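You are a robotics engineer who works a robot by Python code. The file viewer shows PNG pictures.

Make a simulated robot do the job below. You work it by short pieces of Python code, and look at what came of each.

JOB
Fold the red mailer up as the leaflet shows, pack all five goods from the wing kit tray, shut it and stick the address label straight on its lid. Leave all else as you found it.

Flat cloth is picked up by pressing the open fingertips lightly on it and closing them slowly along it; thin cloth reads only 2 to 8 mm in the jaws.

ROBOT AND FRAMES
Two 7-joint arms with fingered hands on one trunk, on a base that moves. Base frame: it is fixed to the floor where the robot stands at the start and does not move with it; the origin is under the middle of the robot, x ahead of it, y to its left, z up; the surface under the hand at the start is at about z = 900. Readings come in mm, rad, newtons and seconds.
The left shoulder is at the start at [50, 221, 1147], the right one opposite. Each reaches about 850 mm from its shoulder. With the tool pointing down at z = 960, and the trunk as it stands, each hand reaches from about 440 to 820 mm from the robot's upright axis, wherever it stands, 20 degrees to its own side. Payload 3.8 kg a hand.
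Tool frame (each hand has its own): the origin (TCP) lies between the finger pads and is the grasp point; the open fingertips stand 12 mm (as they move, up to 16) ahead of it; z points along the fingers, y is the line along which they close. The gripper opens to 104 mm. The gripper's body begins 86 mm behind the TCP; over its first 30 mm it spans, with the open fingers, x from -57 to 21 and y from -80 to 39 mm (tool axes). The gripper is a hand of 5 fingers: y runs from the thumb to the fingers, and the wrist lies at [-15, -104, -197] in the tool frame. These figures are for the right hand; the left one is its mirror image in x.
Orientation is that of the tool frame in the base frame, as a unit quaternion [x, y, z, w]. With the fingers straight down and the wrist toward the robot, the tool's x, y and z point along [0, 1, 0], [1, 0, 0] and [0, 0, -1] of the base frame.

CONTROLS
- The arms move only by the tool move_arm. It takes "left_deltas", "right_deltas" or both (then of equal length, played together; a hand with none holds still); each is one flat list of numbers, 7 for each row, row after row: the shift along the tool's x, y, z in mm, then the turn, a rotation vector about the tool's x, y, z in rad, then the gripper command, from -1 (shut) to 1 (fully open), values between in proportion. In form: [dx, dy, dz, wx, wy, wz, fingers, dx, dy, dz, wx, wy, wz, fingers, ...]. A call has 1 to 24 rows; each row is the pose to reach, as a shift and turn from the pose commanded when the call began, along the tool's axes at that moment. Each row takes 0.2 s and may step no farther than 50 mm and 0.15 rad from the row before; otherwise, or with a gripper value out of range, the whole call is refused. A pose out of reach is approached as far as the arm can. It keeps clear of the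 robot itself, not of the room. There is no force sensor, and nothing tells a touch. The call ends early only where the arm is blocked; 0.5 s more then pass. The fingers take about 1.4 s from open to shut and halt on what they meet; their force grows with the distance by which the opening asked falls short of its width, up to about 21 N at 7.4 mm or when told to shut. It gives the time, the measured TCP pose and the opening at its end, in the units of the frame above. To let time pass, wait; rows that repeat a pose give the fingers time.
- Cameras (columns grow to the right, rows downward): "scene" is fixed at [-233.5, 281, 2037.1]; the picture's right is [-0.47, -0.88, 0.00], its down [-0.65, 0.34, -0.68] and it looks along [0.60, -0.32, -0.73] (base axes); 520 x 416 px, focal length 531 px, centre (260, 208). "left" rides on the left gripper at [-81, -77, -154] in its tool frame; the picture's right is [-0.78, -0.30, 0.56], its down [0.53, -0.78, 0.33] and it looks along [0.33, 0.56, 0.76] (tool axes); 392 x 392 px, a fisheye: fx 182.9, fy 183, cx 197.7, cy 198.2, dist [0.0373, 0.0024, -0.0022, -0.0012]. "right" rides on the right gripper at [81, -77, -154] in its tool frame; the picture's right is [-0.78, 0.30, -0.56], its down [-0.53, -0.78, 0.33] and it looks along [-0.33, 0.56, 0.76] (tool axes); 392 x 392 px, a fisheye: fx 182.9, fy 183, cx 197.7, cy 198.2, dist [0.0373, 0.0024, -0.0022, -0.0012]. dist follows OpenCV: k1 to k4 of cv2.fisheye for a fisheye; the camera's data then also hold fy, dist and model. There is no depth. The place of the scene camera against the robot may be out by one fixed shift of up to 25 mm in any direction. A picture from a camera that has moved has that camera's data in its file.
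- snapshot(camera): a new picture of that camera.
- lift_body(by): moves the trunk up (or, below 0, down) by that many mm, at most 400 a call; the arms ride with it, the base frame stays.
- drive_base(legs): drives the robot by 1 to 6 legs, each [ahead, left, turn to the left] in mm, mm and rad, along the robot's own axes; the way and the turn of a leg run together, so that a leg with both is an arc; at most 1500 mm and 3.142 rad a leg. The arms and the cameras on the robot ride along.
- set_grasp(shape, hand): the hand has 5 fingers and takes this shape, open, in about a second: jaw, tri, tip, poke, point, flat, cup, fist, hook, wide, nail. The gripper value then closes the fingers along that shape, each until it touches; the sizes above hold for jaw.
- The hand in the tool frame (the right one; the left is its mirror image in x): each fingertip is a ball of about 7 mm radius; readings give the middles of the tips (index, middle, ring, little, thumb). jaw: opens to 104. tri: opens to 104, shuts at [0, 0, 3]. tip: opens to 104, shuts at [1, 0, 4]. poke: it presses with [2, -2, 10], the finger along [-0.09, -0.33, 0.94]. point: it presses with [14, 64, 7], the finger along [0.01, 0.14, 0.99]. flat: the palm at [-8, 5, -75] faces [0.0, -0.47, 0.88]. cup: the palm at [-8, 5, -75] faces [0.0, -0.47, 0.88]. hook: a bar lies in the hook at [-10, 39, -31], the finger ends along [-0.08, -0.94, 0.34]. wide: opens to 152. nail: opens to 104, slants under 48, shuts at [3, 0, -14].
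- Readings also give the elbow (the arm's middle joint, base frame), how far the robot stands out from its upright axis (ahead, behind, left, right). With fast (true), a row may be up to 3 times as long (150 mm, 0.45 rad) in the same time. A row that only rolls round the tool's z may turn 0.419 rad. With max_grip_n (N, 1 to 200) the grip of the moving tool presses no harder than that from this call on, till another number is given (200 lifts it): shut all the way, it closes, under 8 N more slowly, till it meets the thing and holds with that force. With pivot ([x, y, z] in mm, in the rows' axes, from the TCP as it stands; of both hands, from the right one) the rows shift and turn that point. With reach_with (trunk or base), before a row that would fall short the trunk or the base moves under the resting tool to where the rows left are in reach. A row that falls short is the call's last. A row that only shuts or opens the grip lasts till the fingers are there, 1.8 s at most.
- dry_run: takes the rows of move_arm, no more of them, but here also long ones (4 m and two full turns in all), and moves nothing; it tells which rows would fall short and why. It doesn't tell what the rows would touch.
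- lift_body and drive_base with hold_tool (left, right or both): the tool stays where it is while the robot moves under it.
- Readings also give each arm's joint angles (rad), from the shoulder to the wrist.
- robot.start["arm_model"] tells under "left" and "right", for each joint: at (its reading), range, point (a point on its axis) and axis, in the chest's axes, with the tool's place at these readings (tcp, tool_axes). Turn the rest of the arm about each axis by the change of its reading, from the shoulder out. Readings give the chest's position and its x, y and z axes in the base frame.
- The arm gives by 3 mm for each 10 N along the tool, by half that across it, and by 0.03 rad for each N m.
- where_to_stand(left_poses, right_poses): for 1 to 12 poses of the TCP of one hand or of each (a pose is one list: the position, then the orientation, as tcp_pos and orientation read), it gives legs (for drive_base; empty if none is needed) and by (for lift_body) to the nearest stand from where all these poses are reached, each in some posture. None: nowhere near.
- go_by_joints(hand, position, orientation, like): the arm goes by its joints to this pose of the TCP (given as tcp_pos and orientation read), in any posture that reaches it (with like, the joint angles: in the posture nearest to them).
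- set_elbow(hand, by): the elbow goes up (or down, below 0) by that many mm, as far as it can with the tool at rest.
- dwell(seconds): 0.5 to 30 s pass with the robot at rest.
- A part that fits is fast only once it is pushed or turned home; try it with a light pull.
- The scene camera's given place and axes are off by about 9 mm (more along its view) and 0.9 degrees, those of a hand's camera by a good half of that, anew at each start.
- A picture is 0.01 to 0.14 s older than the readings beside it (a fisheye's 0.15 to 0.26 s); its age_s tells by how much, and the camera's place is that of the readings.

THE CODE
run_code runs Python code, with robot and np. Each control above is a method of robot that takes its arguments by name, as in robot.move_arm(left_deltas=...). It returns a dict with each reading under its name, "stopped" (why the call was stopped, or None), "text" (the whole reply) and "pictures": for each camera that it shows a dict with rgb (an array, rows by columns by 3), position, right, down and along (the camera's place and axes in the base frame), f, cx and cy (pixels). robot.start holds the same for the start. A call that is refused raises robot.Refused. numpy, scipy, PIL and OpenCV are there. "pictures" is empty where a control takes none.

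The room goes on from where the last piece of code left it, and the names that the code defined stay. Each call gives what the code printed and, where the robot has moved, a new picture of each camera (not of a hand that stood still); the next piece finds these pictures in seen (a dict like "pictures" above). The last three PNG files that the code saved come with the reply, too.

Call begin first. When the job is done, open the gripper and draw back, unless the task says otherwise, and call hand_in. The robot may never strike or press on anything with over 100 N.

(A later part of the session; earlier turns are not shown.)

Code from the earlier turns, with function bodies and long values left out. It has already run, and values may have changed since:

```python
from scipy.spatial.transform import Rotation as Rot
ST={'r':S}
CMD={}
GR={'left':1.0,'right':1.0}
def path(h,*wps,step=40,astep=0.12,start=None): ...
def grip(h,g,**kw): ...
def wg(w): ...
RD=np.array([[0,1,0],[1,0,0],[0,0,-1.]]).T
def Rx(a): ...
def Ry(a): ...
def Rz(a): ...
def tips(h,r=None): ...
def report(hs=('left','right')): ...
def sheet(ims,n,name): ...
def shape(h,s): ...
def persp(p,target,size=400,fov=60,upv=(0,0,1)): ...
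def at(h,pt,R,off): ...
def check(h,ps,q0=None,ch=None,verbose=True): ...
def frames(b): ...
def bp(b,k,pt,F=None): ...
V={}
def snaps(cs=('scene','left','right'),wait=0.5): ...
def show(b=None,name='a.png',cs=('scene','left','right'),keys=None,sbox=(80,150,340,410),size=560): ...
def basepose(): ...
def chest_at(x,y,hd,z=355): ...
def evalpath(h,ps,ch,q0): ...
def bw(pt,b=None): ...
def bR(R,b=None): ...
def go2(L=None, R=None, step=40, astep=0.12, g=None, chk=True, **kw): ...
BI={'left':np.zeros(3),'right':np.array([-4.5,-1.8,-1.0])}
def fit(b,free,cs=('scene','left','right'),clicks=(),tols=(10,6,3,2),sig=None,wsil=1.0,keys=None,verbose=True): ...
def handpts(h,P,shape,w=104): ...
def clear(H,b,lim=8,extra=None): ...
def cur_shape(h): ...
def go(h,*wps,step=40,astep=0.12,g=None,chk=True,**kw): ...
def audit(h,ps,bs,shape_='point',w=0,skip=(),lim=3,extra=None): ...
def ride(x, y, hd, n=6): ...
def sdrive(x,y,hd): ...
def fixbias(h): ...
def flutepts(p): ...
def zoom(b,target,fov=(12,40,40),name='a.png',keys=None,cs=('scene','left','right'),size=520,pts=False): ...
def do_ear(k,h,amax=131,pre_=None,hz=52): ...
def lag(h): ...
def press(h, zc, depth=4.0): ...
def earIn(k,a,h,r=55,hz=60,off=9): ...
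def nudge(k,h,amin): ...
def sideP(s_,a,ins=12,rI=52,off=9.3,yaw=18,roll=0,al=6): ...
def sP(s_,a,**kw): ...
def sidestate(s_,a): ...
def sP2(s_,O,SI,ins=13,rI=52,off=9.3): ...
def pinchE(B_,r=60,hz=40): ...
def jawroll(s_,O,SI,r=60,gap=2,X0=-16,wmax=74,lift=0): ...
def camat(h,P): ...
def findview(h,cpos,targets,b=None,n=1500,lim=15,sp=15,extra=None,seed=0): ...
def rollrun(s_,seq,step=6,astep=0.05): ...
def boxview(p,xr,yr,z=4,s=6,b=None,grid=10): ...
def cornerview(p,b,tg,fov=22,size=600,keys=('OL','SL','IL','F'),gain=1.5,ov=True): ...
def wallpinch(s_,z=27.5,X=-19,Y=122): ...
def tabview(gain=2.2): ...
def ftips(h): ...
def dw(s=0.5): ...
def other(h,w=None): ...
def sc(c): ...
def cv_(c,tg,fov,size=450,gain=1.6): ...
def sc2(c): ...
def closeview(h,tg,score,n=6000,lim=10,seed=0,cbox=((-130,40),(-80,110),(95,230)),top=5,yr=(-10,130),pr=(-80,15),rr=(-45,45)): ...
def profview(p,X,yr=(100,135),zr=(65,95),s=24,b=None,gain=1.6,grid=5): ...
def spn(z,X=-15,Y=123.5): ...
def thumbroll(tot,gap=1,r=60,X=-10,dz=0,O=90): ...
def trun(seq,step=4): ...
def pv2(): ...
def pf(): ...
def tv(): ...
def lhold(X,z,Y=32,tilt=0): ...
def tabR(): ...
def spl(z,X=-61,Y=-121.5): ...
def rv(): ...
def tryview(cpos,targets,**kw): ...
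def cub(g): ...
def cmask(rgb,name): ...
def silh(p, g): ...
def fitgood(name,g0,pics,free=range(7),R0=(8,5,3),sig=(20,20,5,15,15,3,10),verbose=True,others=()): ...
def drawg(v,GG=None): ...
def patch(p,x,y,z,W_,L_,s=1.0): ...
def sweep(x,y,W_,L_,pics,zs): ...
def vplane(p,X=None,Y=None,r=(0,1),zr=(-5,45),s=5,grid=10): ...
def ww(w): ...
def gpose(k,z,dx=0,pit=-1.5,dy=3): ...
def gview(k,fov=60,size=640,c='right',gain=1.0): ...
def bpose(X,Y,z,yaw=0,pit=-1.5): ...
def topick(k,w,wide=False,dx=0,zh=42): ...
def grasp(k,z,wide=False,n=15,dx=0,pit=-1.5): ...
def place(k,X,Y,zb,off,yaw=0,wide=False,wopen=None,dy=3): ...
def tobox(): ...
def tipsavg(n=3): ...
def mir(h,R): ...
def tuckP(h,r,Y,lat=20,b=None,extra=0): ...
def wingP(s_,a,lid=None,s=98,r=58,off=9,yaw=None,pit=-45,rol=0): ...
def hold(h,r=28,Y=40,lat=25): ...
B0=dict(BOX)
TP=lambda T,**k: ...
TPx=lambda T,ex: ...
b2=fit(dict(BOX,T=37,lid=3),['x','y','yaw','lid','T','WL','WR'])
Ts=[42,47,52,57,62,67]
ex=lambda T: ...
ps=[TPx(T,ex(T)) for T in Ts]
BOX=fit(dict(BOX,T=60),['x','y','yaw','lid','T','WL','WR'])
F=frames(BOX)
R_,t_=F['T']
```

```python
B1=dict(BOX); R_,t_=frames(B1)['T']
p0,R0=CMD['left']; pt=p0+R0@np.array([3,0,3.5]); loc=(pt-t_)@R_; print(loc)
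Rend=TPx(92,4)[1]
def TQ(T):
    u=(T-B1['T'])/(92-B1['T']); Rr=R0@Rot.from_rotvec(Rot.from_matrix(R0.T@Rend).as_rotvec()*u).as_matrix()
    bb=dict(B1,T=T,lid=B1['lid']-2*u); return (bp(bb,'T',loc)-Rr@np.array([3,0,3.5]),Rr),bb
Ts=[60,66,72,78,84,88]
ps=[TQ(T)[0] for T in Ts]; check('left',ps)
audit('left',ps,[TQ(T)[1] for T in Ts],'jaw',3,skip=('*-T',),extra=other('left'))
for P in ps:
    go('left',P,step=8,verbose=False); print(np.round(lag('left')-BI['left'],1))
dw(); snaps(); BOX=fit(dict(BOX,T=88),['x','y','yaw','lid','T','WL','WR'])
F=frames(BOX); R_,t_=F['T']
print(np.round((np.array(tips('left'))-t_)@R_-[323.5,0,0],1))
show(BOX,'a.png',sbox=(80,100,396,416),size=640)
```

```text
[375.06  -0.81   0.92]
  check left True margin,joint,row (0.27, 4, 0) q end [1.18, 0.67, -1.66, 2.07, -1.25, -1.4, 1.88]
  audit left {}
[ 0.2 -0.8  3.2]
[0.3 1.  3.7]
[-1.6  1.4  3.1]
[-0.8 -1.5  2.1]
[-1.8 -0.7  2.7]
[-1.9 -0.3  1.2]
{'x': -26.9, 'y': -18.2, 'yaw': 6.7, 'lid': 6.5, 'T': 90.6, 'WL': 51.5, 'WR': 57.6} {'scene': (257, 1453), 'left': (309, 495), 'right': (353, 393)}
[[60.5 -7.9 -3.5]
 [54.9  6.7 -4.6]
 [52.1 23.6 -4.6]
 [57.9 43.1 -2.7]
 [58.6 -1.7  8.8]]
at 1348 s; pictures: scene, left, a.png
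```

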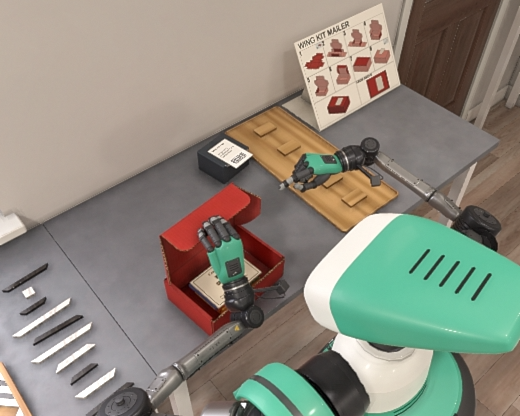

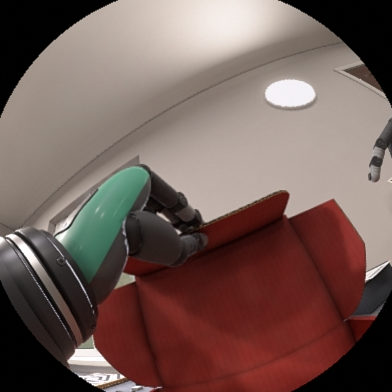

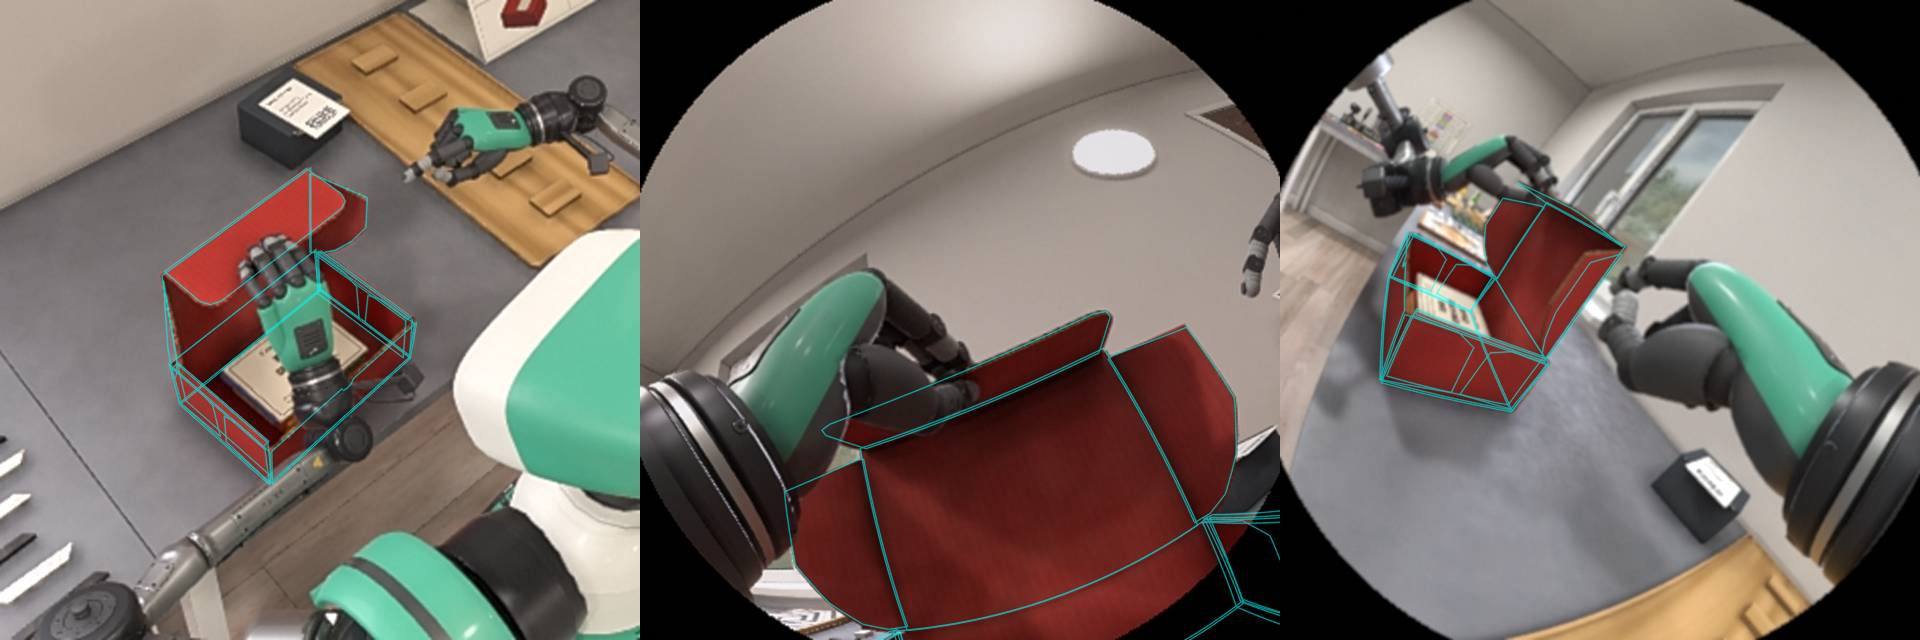

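```python
B2=dict(BOX); R_,t_=frames(B2)['T']
p0,R0=CMD['left']; pt=p0+R0@np.array([3,0,3.5]); loc=(pt-t_)@R_; Rrel=R_.T@R0
def TR(T,ex=0):
    bb=dict(B2,T=T); Rt=frames(dict(bb,T=T+ex))['T'][0]; Rr=Rt@Rrel
    return (bp(bb,'T',loc)-Rr@np.array([3,0,3.5]),Rr),bb
for T in (94,98):
    go('left',TR(T,90.6-T)[0],step=8,verbose=False); dw(); print(T,np.round(np.mean([lag('left') for i in range(2)],0),1))
snaps(); b=fit(dict(BOX,T=98),['x','y','yaw','lid','T','WL','WR'])
for T in (92,86,80,74,68):
    go('left',TR(T,min(0,90.6-T))[0],step=8,verbose=False); dw(); print(T,np.round(lag('left'),1))
grip('left',wg(14),verbose=False); dw(); grip('left',wg(36),verbose=False); dw(); print(np.round(lag('left'),1))
dw(); snaps(); BOX=fit(dict(BOX,T=66),['x','y','yaw','lid','T','WL','WR'])
show(BOX,'a.png',sbox=(80,100,396,416),size=640)
```

```text
94 [-0.9 -0.  -0.7]
98 [-1.5 -0.2 -0. ]
{'x': -27.1, 'y': -18.1, 'yaw': 6.9, 'lid': 6.3, 'T': 97.1, 'WL': 47.4, 'WR': 56.8} {'scene': (266, 1447), 'left': (286, 517), 'right': (346, 387)}
92 [-1.8 -0.8 -0.4]
86 [ 0.3  0.7 -1.8]
80 [-1.  -1.4 -2.4]
74 [-0.9 -0.9 -2.9]
68 [ 0.2 -0.2 -1.6]
[ 0.4 -0.1 -1.8]
{'x': -24.3, 'y': -17.4, 'yaw': 7.3, 'lid': 6.0, 'T': 69.8, 'WL': 54.1, 'WR': 57.0} {'scene': (288, 1451), 'left': (343, 407), 'right': (374, 424)}
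at 1365 s; pictures: scene, left, a.png
```

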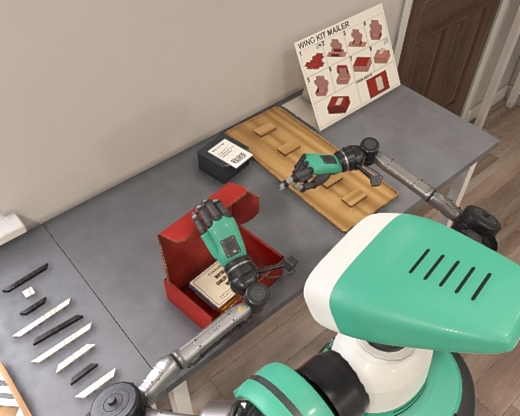

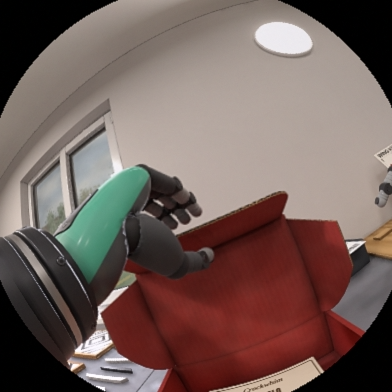

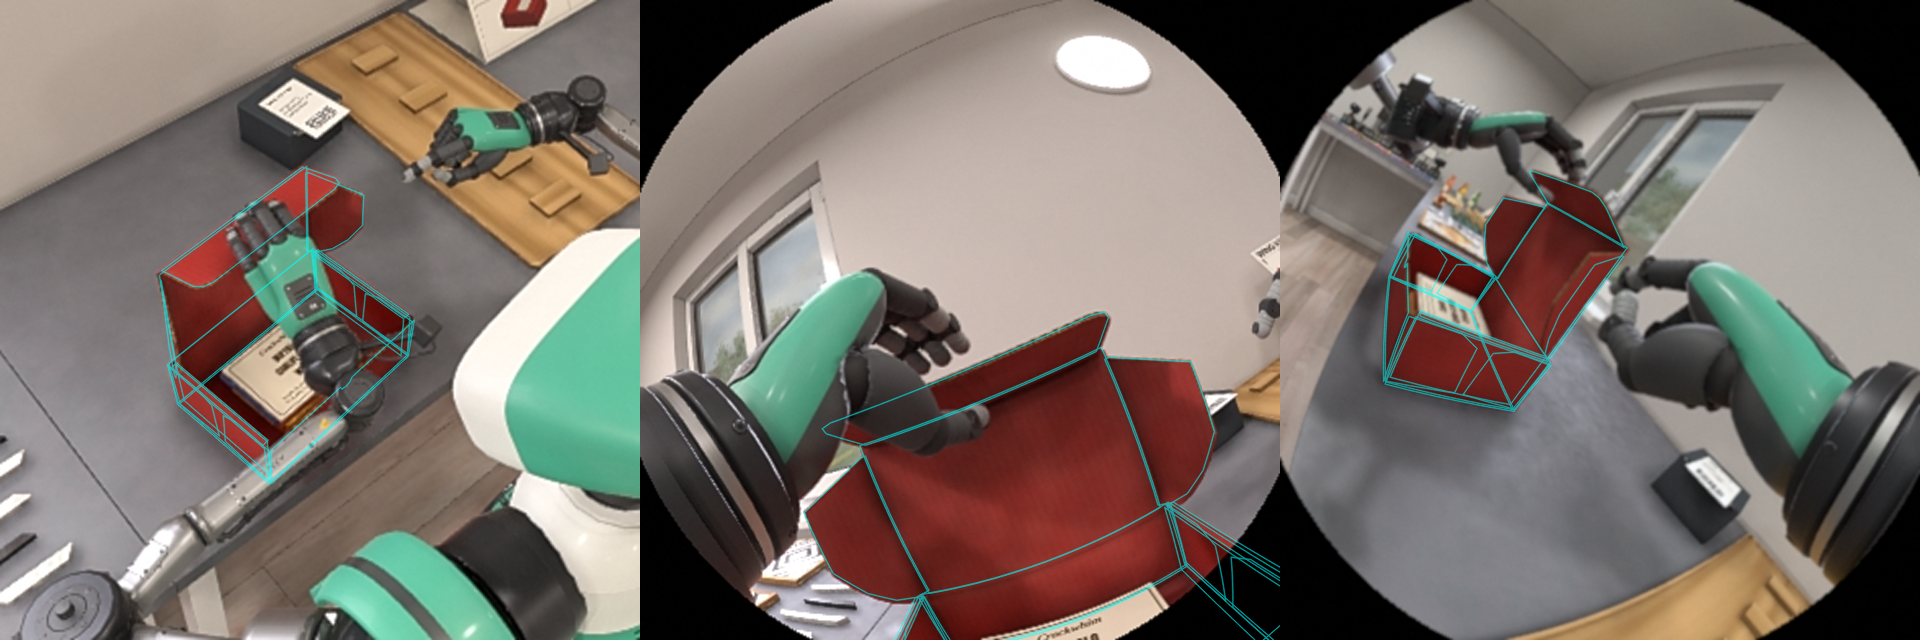

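```python
p0,R0=CMD['left']
ps=path('left',(p0-R0[:,2]*28+[0,0,4],R0),(p0-R0[:,2]*28+[0,60,10],R0),step=10); check('left',ps)
go('left',(p0-R0[:,2]*28+[0,0,4],R0),step=10)
print(basepose())
```

```text
check left True margin,joint,row (0.02, 4, 9) q end [1.23, 0.99, -1.41, 2.5, -0.6, -1.31, 1.71]
left p [-26.3, -9.6, 276.0] err [-0.4, 0.1, -2.0] rerr [0.001, 0.0, -0.003] w 36.0 q [1.22, 0.73, -1.44, 2.39, -0.64, -1.42, 1.61] el [-248.0, 373.0, 208.0]
(np.float64(-503.1656275354965), np.float64(-16.47349310987525), np.float64(-0.6816439892786388))
at 1366 s; pictures: scene, left
```

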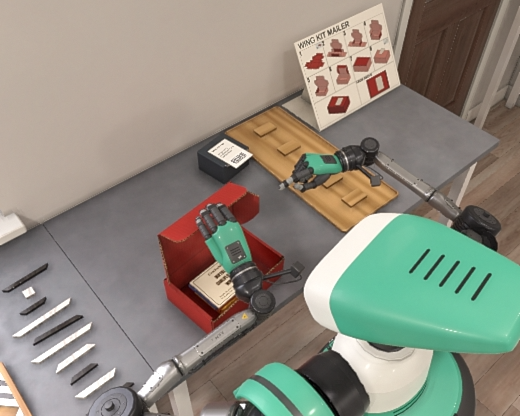

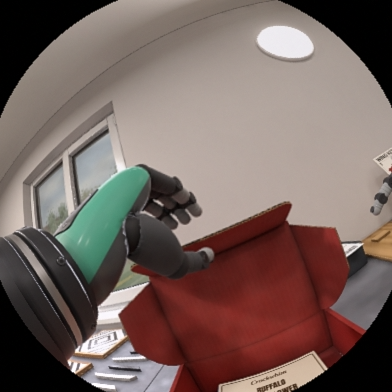

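```python
BI['left']=np.zeros(3); BI['right']=np.zeros(3)
qR=np.array(ST['r']['right_joint angles']); qL=np.array([0.55,1.0,-0.36,1.57,2.39,-1.07,-1.32])
def lidP(h,lid,s=135,Y=40,off=9,yaw=40,pit=-10,rol=0,b=None):
    bb=dict(b or BOX,lid=lid); sy=1 if h=='left' else -1
    return at(h,bp(bb,'lid',(162+s,sy*Y,-off))-BI[h],bR(mir(h,Rz(yaw)@Ry(pit)@Rx(rol)@RD)),'point'),bb
def tkP(h,lid,T,r=50,Y=20,off=9,yaw=40,pit=-45,rol=0,b=None):
    bb=dict(b or BOX,lid=lid,T=T); sy=1 if h=='left' else -1
    return at(h,bp(bb,'T',(323.5+r,sy*Y,-off))-BI[h],bR(mir(h,Rz(yaw)@Ry(pit)@Rx(rol)@RD)),'point'),bb
for d in (480,520,560,600):
    c=bw((-d,0,0)); ch=chest_at(c[0],c[1],BOX['yaw'],310)
    row=[]
    for yw in (55,65,75):
        ps=[wingP('R',a,s=115,r=48,yaw=yw)[0] for a in (45,60,75,93)]+[wingP('R',93,l,s=115,r=48,yaw=yw)[0] for l in (20,35,50,60)]
        row.append(round(evalpath('right',ps,ch,qR),2))
    r2=[round(evalpath('right',[lidP('right',l,yaw=yw,pit=pt)[0] for l in (35,50,65,80,94)],ch,qR),2) for yw,pt in((40,-10),(60,0),(75,0),(90,0),(60,15))]
    r3=[round(evalpath('right',[tkP('right',l,T,yaw=yw)[0] for l,T in ((58,65),(58,85),(58,106),(68,106))],ch,qR),2) for yw in(20,35,50)]
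    print(d,'wings',row,'lid',r2,'tuck',r3)
```

```text
480 wings [0.43, 0.6, 0.58] lid [0.12, 0.38, 0.55, 0.5, 0.52] tuck [np.float64(-0.54), np.float64(-0.35), 0.02]
520 wings [0.57, 0.75, 0.55] lid [0.26, 0.54, 0.6, 0.46, 0.52] tuck [np.float64(-0.24), np.float64(-0.07), 0.15]
560 wings [0.72, 0.72, 0.5] lid [0.41, 0.68, 0.57, 0.4, 0.5] tuck [0.04, 0.12, 0.28]
600 wings [0.86, 0.67, np.float64(-0.1)] lid [0.58, 0.67, 0.52, np.float64(-0.21), 0.47] tuck [0.05, 0.19, 0.43]
at 1366 s; pictures: none, as the robot has not moved
```

```python
c=bw((-560,0,0))
for h,L in ride(c[0],c[1],BOX['yaw']).items():
    print(h,[clear(handpts(h,P,cur_shape(h),(GR[h]+1)*52),BOX,20) for P in L[:3]])
sdrive(c[0],c[1],BOX['yaw'])
report()
W=[(CMD['left'][0]+[10,70,30],CMD['left'][1]),(bw((0,250,260)),wingP('L',50,s=115,r=48,yaw=62)[0][1])]
tr=path('left',*W,step=20); check('left',tr); audit('left',tr,[BOX]*len(tr),'jaw',36,extra=other('left'))
```

```text
left [{}, {}, {}]
right [{}, {}, {}]
base [-575.3  -89.9    7. ]
left p [-107.4, -19.6, 275.8] err [0.0, 0.0, 0.0] rerr [0.0, 0.0, 0.0] w 36.0 q [1.22, 0.73, -1.44, 2.39, -0.64, -1.42, 1.61] el [-377.0, 331.0, 211.0]
right p [-40.3, -278.2, 156.5] err [0.0, 0.0, 0.0] rerr [0.0, 0.0, 0.0] w 96.4 q [0.55, 1.08, -0.35, 1.53, 2.48, -1.13, -1.35] el [-394.0, -547.0, 189.0]
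  check left True margin,joint,row (0.05, 4, 3) q end [0.9, 1.1, -0.5, 1.51, -0.76, 1.01, 2.07]
  audit left {}
at 1368 s; pictures: scene, right, left
```

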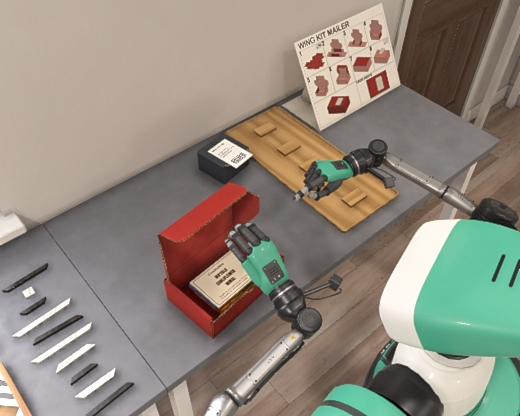

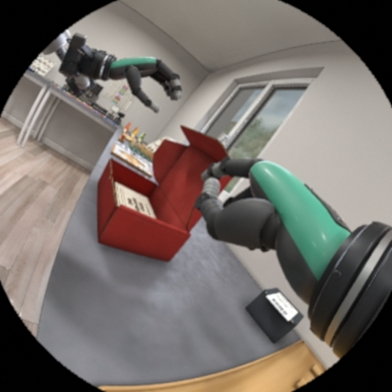

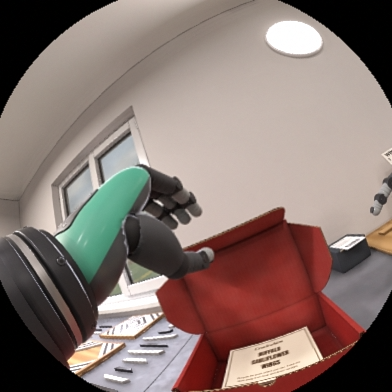

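```python
Rdn=bR(mir('left',Rx(20)@RD))
W=[(bw((-40,30,330)),bR(mir('left',Ry(-40)@Rx(20)@RD))),(bw((-20,130,350)),Rdn),(bw((0,260,260)),wingP('L',50,s=115,r=48,yaw=62)[0][1])]
tr=path('left',*W,step=20); ok,q=check('left',tr); audit('left',tr,[BOX]*len(tr),'jaw',36,extra=other('left'),lim=8)
assert ok and q[4]>1.5
go('left',*W,step=30); shape('left','point')
go('right',(bw((0,-260,260)),wingP('R',50,s=115,r=48,yaw=62)[0][1]),step=30)
dw(); dw(); snaps(); BOX=fit(BOX,['x','y','yaw','B','lid','T','WL','WR'])
show(BOX,'a.png',sbox=(80,100,396,416),size=640)
```

```text
check left True margin,joint,row (0.1, 4, 0) q end [0.87, 1.07, -0.42, 1.48, 2.34, -1.06, -1.06]
  audit left {}
left p [-57.4, 240.3, 259.4] err [0.1, -0.2, -0.6] rerr [-0.004, -0.004, -0.001] w 36.3 q [0.83, 1.05, -0.37, 1.49, 2.3, -1.08, -1.04] el [-479.0, 396.0, 213.0]
right p [8.1, -273.9, 263.6] err [-0.8, 1.3, 3.6] rerr [0.0, 0.007, 0.008] w 96.4 q [0.89, 1.06, -0.44, 1.48, 2.33, -1.07, -1.04] el [-356.0, -535.0, 218.0]
{'x': -24.5, 'y': -18.2, 'yaw': 7.0, 'B': 87.6, 'lid': 2.6, 'T': 71.2, 'WL': 57.0, 'WR': 61.0} {'scene': (318, 1577), 'left': (373, 420), 'right': (353, 418)}
at 1378 s; pictures: scene, right, left, a.png
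```

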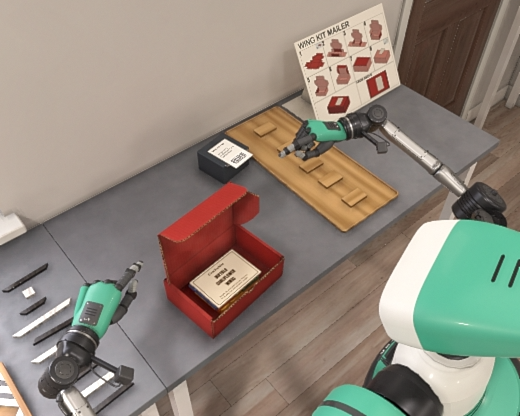

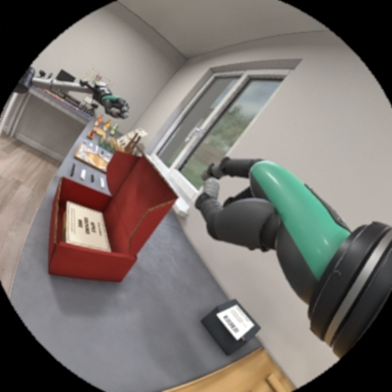

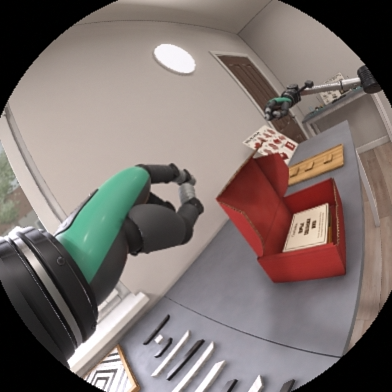

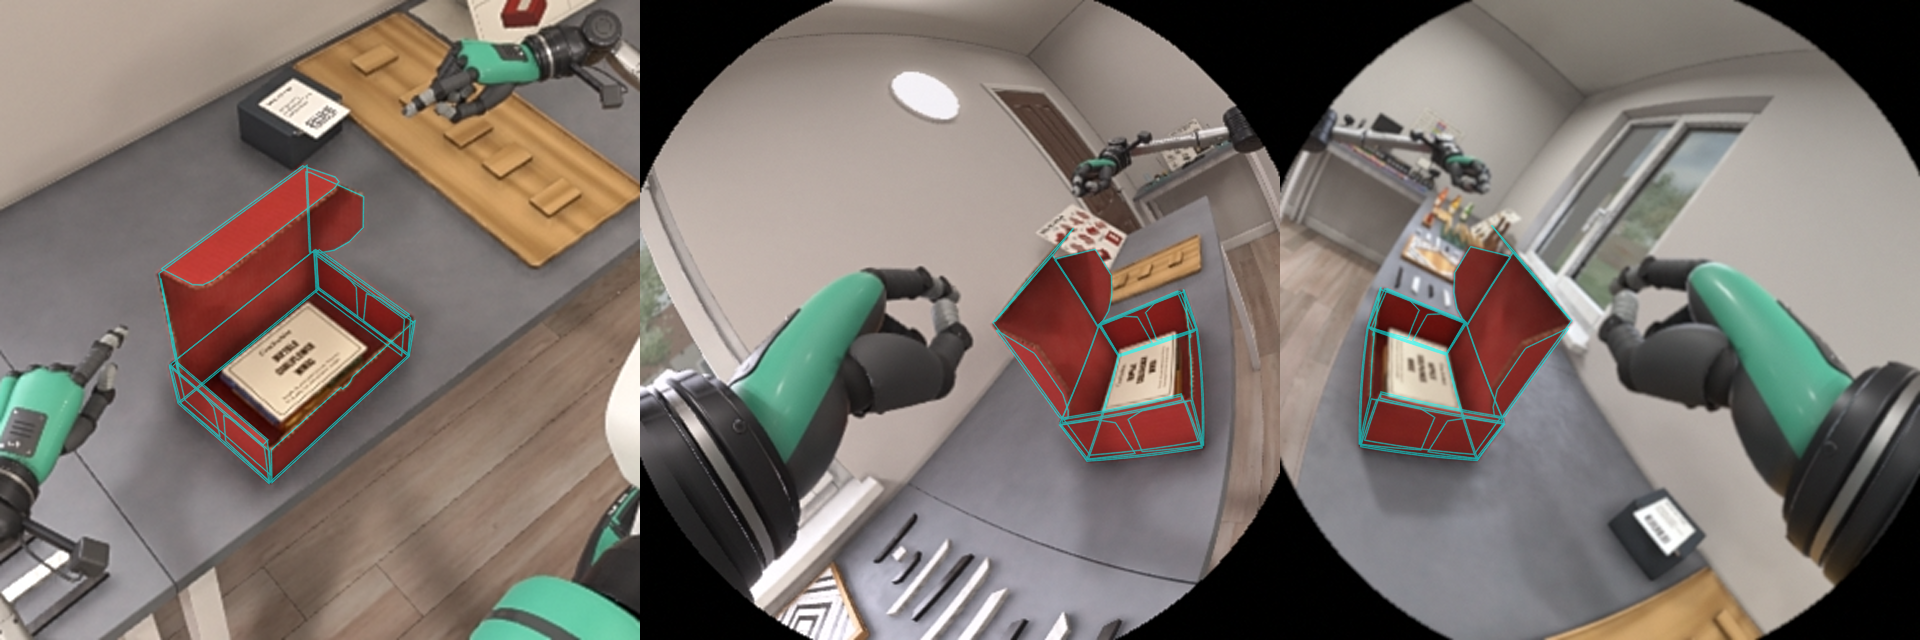

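```python
def WP(s_,a,lid=None): return wingP(s_,a,lid,s=115,r=48,yaw=62)
seq=[(a,None) for a in (42,55,70,85,93)]+[(93,l) for l in (15,30,45,55,60)]
for s_,h in (('L','left'),('R','right')):
    ps=[WP(s_,a,l)[0] for a,l in seq]; bs=[WP(s_,max(a,57),l)[1] for a,l in seq]
    check(h,ps)
    try: audit(h,ps,bs,'point',0,skip=('index-W*',))
    except Exception as e: print(e)
go2([WP('L',38)[0]],[WP('R',38)[0]],step=25); fixbias('left'); fixbias('right'); fixbias('left'); fixbias('right')
A=(44,52,60,68,76,83,88,93)
go2([WP('L',a)[0] for a in A],[WP('R',a)[0] for a in A],step=8); dw(); dw()
snaps(); BOX.update(WL=92,WR=92); BOX=fit(BOX,['x','y','yaw','lid','T','WL','WR'])
for s_,h in (('L','left'),('R','right')):
    R_,t_=frames(BOX)['W'+s_]; print(h,np.round((np.array(tips(h))[0]-t_)@R_-[162,(114.5 if s_=='L' else -114.5),0],1),np.round(lag(h)-BI[h],1))
show(BOX,'a.png',sbox=(80,100,396,416),size=640)
```

```text
check left True margin,joint,row (0.58, 5, 8) q end [0.33, 0.92, -0.37, 1.7, 2.28, -0.78, -1.38]
  audit left {'index-OL': 12.0, 'index-SL': 10.2, 'index-IL': 10.2}
  check right True margin,joint,row (0.54, 5, 9) q end [0.36, 0.95, -0.42, 1.71, 2.32, -0.73, -1.41]
  audit right {'index-OR': 11.8, 'index-SR': 10.4, 'index-IR': 10.4}
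left p [2.4, 188.6, 155.4] err [-1.1, -1.8, 2.1] rerr [-0.002, 0.001, 0.004] w 0.2 q [0.83, 0.8, -0.49, 1.31, 2.19, -1.0, -1.22] el [-434.0, 351.0, 169.0]
right p [53.0, -215.0, 154.2] err [-0.5, -1.2, 0.9] rerr [0.002, 0.002, 0.002] w 96.4 q [0.86, 0.82, -0.54, 1.31, 2.24, -0.98, -1.24] el [-328.0, -486.0, 174.0]
  bias left [-0.73 -1.14  1.38]
  bias right [ 0.21 -1.03  1.31]
  bias left [-1.  -1.4  1.8]
  bias right [ 0.28 -1.34  1.71]
left p [-14.7, 152.8, 149.8] err [2.0, 0.7, -1.7] rerr [-0.007, 0.002, 0.003] w 96.0 q [0.75, 0.84, -0.51, 1.48, 2.18, -0.88, -1.17] el [-449.0, 358.0, 161.0]
right p [22.4, -179.8, 152.6] err [-0.5, -0.7, 1.1] rerr [0.004, 0.003, -0.001] w 96.4 q [0.76, 0.86, -0.54, 1.51, 2.2, -0.85, -1.16] el [-348.0, -496.0, 165.0]
{'x': -25.5, 'y': -17.9, 'yaw': 6.9, 'lid': 2.8, 'T': 71.1, 'WL': 89.0, 'WR': 94.9} {'scene': (308, 1525), 'left': (484, 617), 'right': (452, 583)}
left [112.6  44.   -7.1] [ 1.6  1.7 -2.1]
right [115.5 -46.8 -11.9] [-0.8 -0.2 -1. ]
at 1386 s; pictures: scene, right, left, a.png
```

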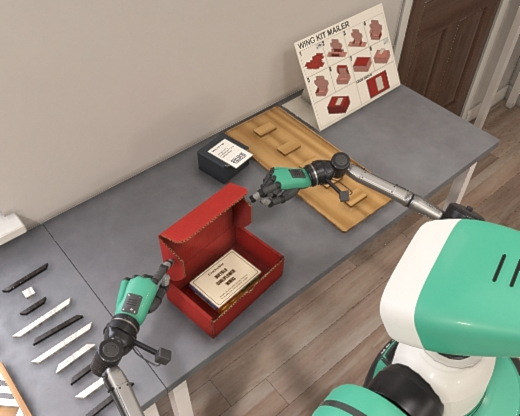

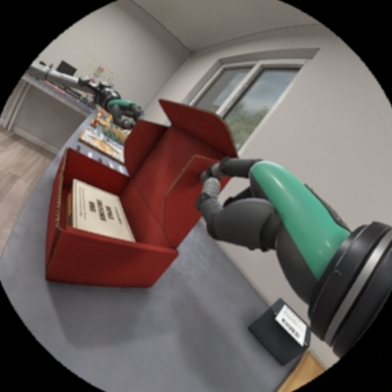

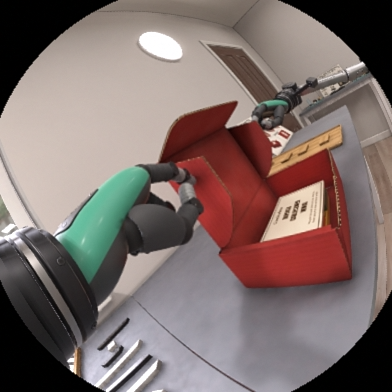

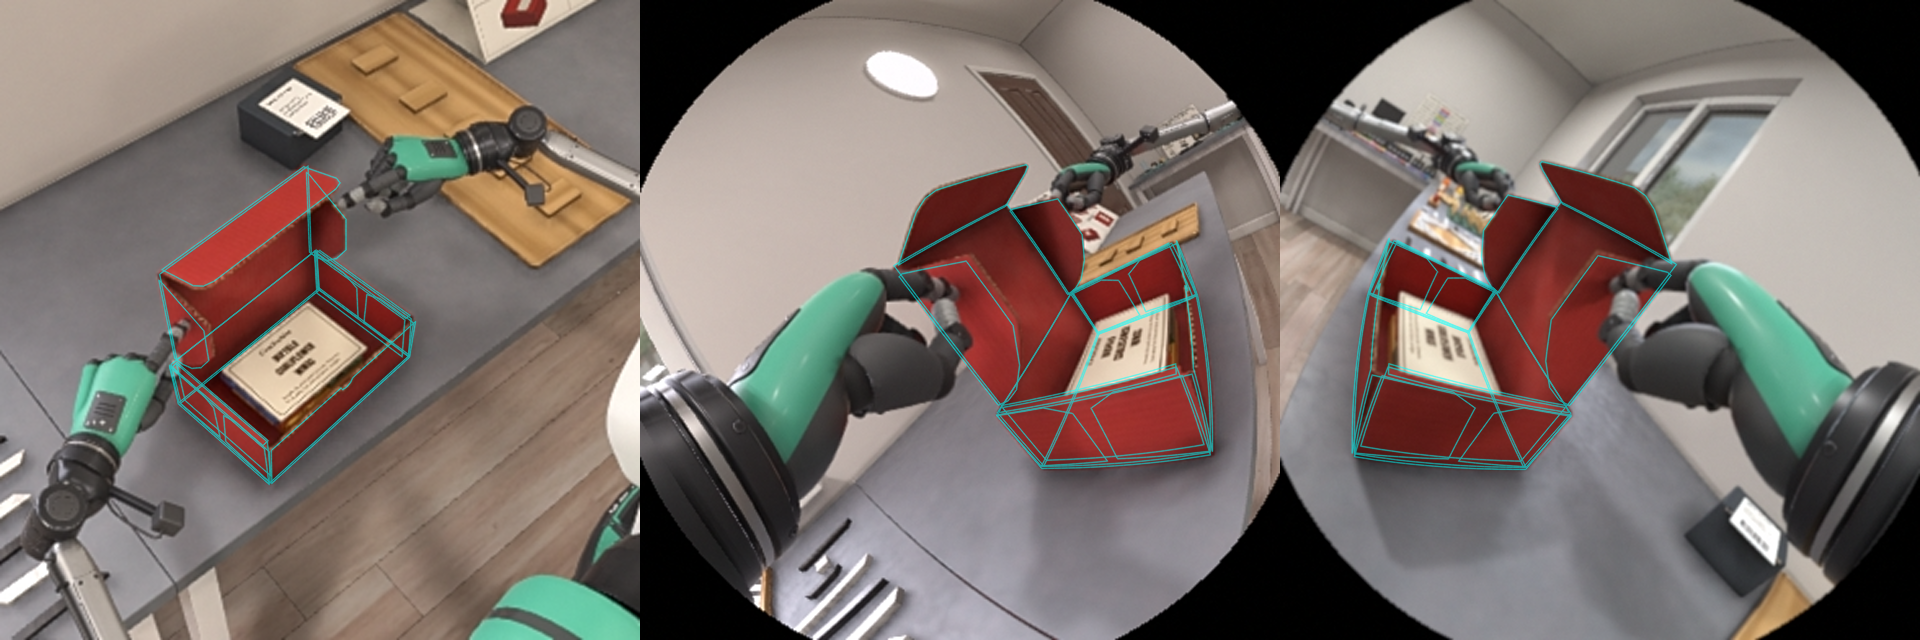

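```python
B3=dict(BOX)
def WPb(s_,a,lid):
    global BOX
    k=BOX; BOX=B3; P=WP(s_,a,lid)[0]; BOX=k; return P
def state(**g):
    global BOX
    dw(); snaps(); BOX.update(g); BOX=fit(BOX,['x','y','yaw','B','lid','T','WL','WR'],sig={'B':2})
    for s_,h in (('L','left'),('R','right')):
        R_,t_=frames(BOX)['W'+s_]; print(h,np.round((np.array(tips(h))[0]-t_)@R_-[162,(114.5 if s_=='L' else -114.5),0],1),np.round(lag(h)-BI[h],1))
    show(BOX,'a.png',sbox=(80,100,396,416),size=640)
Ls=(3,6,10,14,18,22)
go2([WPb('L',96,l) for l in Ls],[WPb('R',94,l) for l in Ls],step=8); dw()
state(lid=21)
```

```text
left p [-53.9, 144.3, 127.8] err [-1.6, -1.3, -0.8] rerr [-0.001, 0.001, 0.0] w 0.1 q [0.59, 0.92, -0.46, 1.64, 2.23, -0.81, -1.2] el [-488.0, 369.0, 158.0]
right p [-13.8, -182.1, 129.4] err [0.1, 0.2, 0.7] rerr [0.003, 0.001, 0.007] w 96.2 q [0.61, 0.95, -0.5, 1.66, 2.26, -0.77, -1.21] el [-375.0, -519.0, 159.0]
{'x': -24.5, 'y': -17.1, 'yaw': 7.0, 'B': 87.4, 'lid': 13.8, 'T': 69.9, 'WL': 88.7, 'WR': 107.5} {'scene': (243, 1577), 'left': (428, 563), 'right': (394, 555)}
left [104.7  67.6  -2.4] [-0.5  0.1 -2.4]
right [104.5 -62.7 -25.5] [-0.1  1.5 -1.4]
at 1391 s; pictures: scene, right, left, a.png
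```

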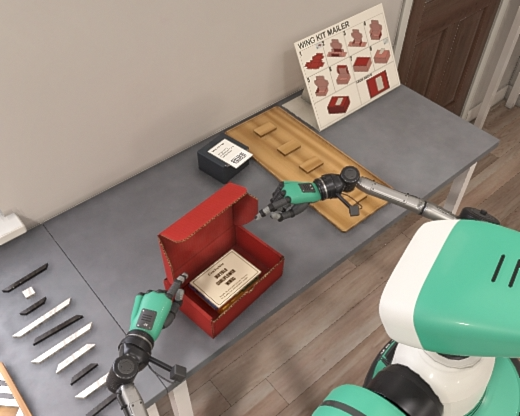

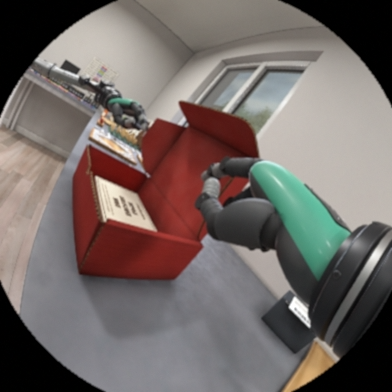

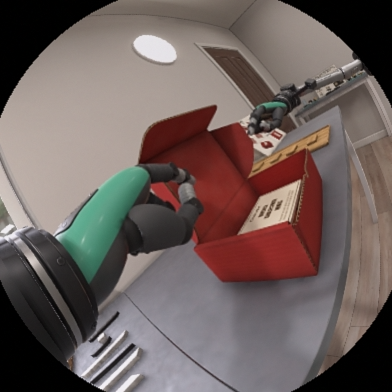

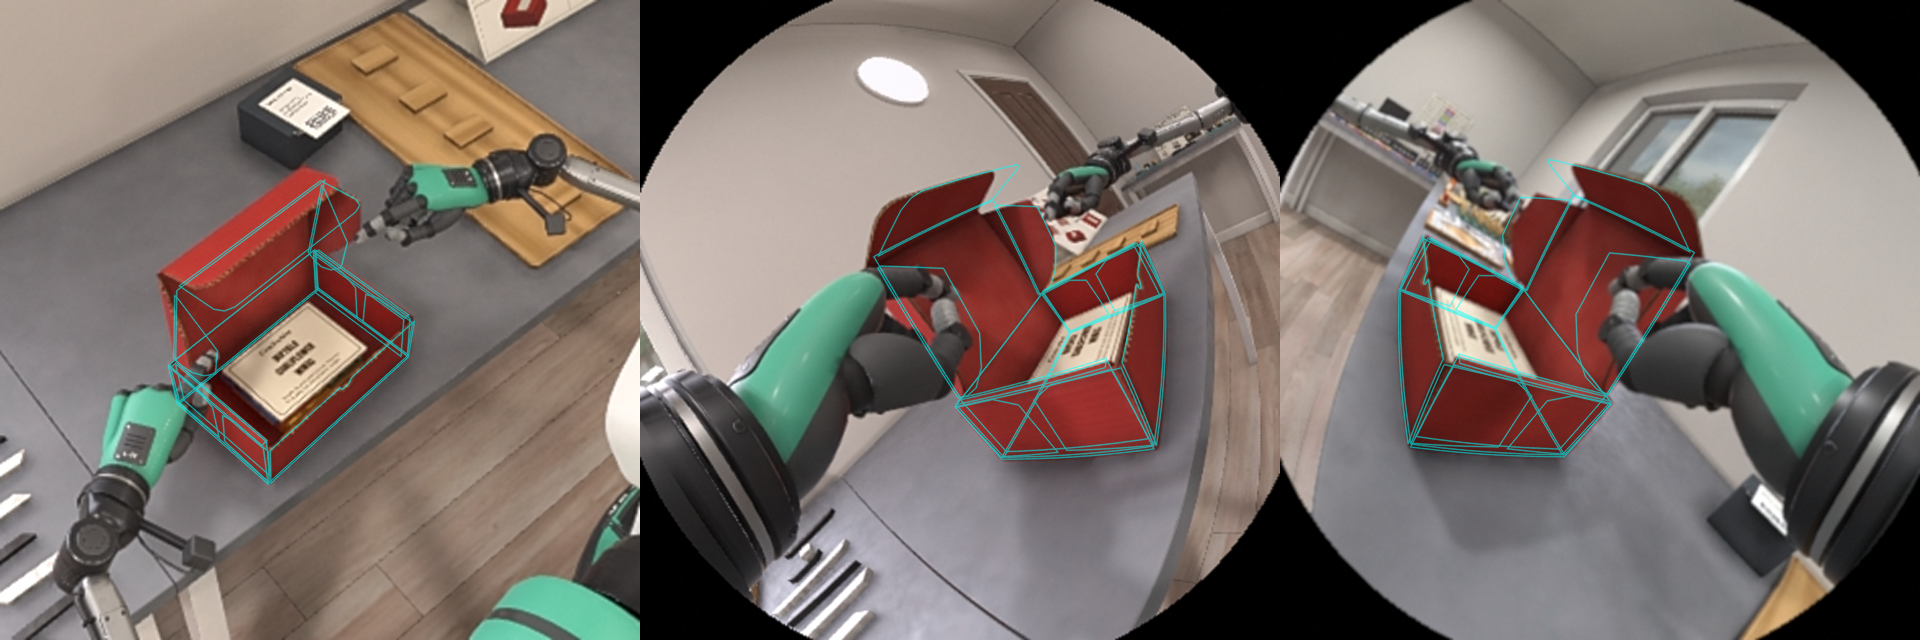

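```python
BOX=fit(dict(B3,WL=62,WR=62),['x','y','yaw','B','lid','T','WL','WR'],sig={'B':2})
oL=bR(np.eye(3))@np.array([-25,55,10.]); oR=bR(np.eye(3))@np.array([-25,-55,10.])
for h,o in (('left',oL),('right',oR)):
    tr=path(h,(CMD[h][0]+o,CMD[h][1]),step=8); print(h,[clear(handpts(h,P,'point',0),BOX,10) for P in [CMD[h]]+tr[:3]])
show(BOX,'a.png',sbox=(80,100,396,416),size=640)
```

```text
{'x': -24.5, 'y': -17.4, 'yaw': 7.0, 'B': 88.4, 'lid': 1.5, 'T': 70.7, 'WL': 71.3, 'WR': 69.8} {'scene': (318, 1577), 'left': (458, 563), 'right': (453, 555)}
left [{}, {}, {}, {}]
right [{}, {}, {}, {}]
at 1391 s; pictures: a.png
```

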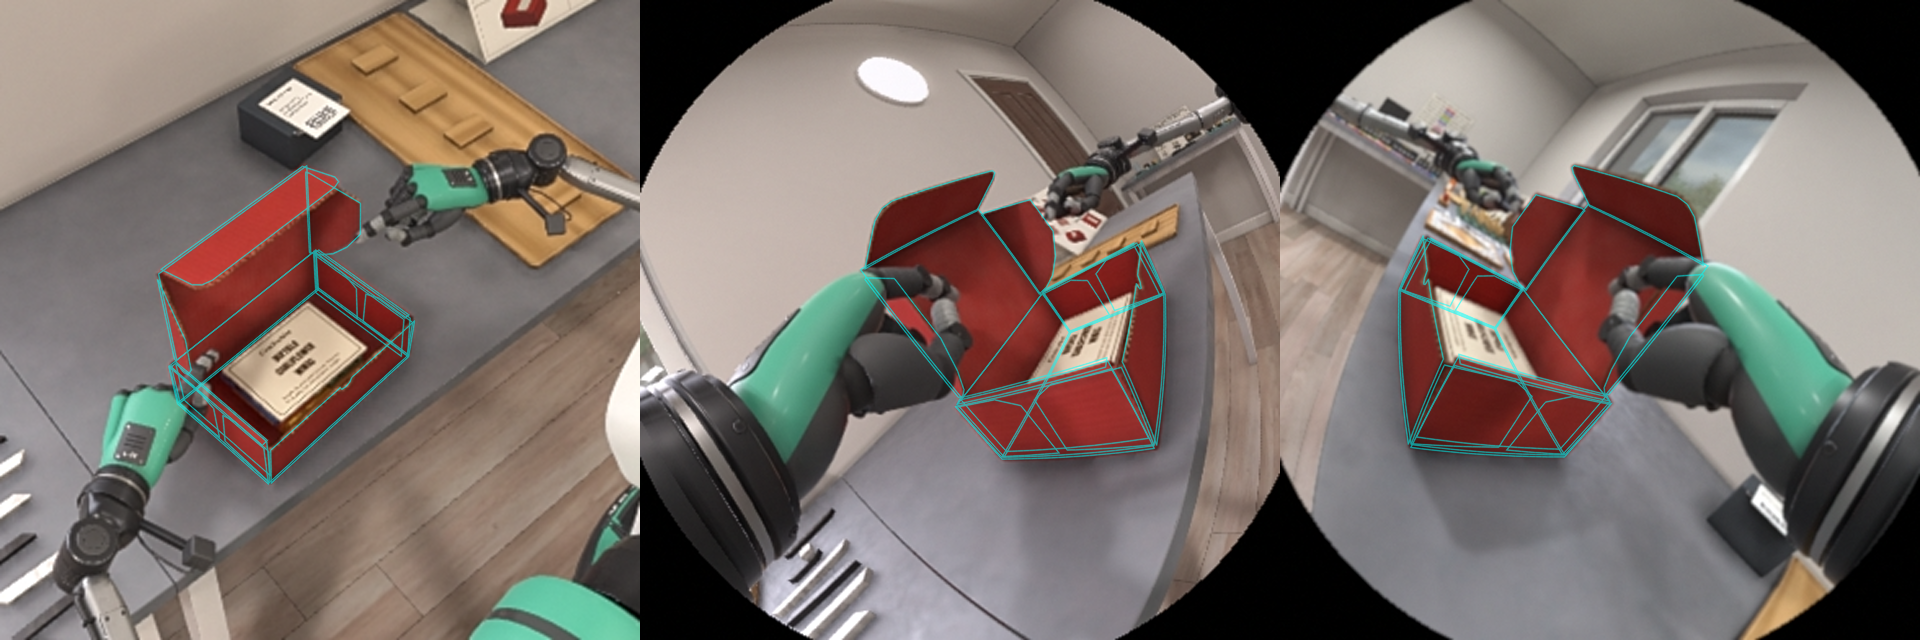

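```python
ims=[]
for c,sy in (('left',1),('right',-1)):
    ims.append(persp(V[c],bw((70,sy*118,90)),480,30)['rgb'])
for c,sy in (('left',-1),('right',1)):
    ims.append(persp(V[c],bw((70,sy*118,90)),480,18)['rgb'])
sheet(ims,4,'b.png')
go2([(CMD['left'][0]+oL,CMD['left'][1])],[(CMD['right'][0]+oR,CMD['right'][1])],step=15); dw(); dw()
snaps(); BOX=fit(BOX,['x','y','yaw','B','lid','T','WL','WR'],sig={'B':2})
show(None,'a.png',sbox=(80,100,396,416),size=640)
```

```text
left p [-82.5, 196.5, 138.2] err [1.4, -0.6, -0.4] rerr [-0.001, 0.001, 0.0] w 95.7 q [0.45, 1.03, -0.3, 1.65, 2.35, -0.91, -1.26] el [-520.0, 387.0, 167.0]
right p [-32.2, -239.3, 139.0] err [-0.2, 0.7, 0.3] rerr [0.003, 0.001, 0.005] w 96.2 q [0.45, 1.07, -0.33, 1.69, 2.38, -0.86, -1.27] el [-408.0, -545.0, 176.0]
{'x': -25.3, 'y': -17.0, 'yaw': 7.1, 'B': 88.6, 'lid': 0.9, 'T': 70.9, 'WL': 74.8, 'WR': 68.2} {'scene': (320, 1613), 'left': (387, 423), 'right': (378, 431)}
at 1394 s; pictures: scene, right, left, b.png, a.png
```

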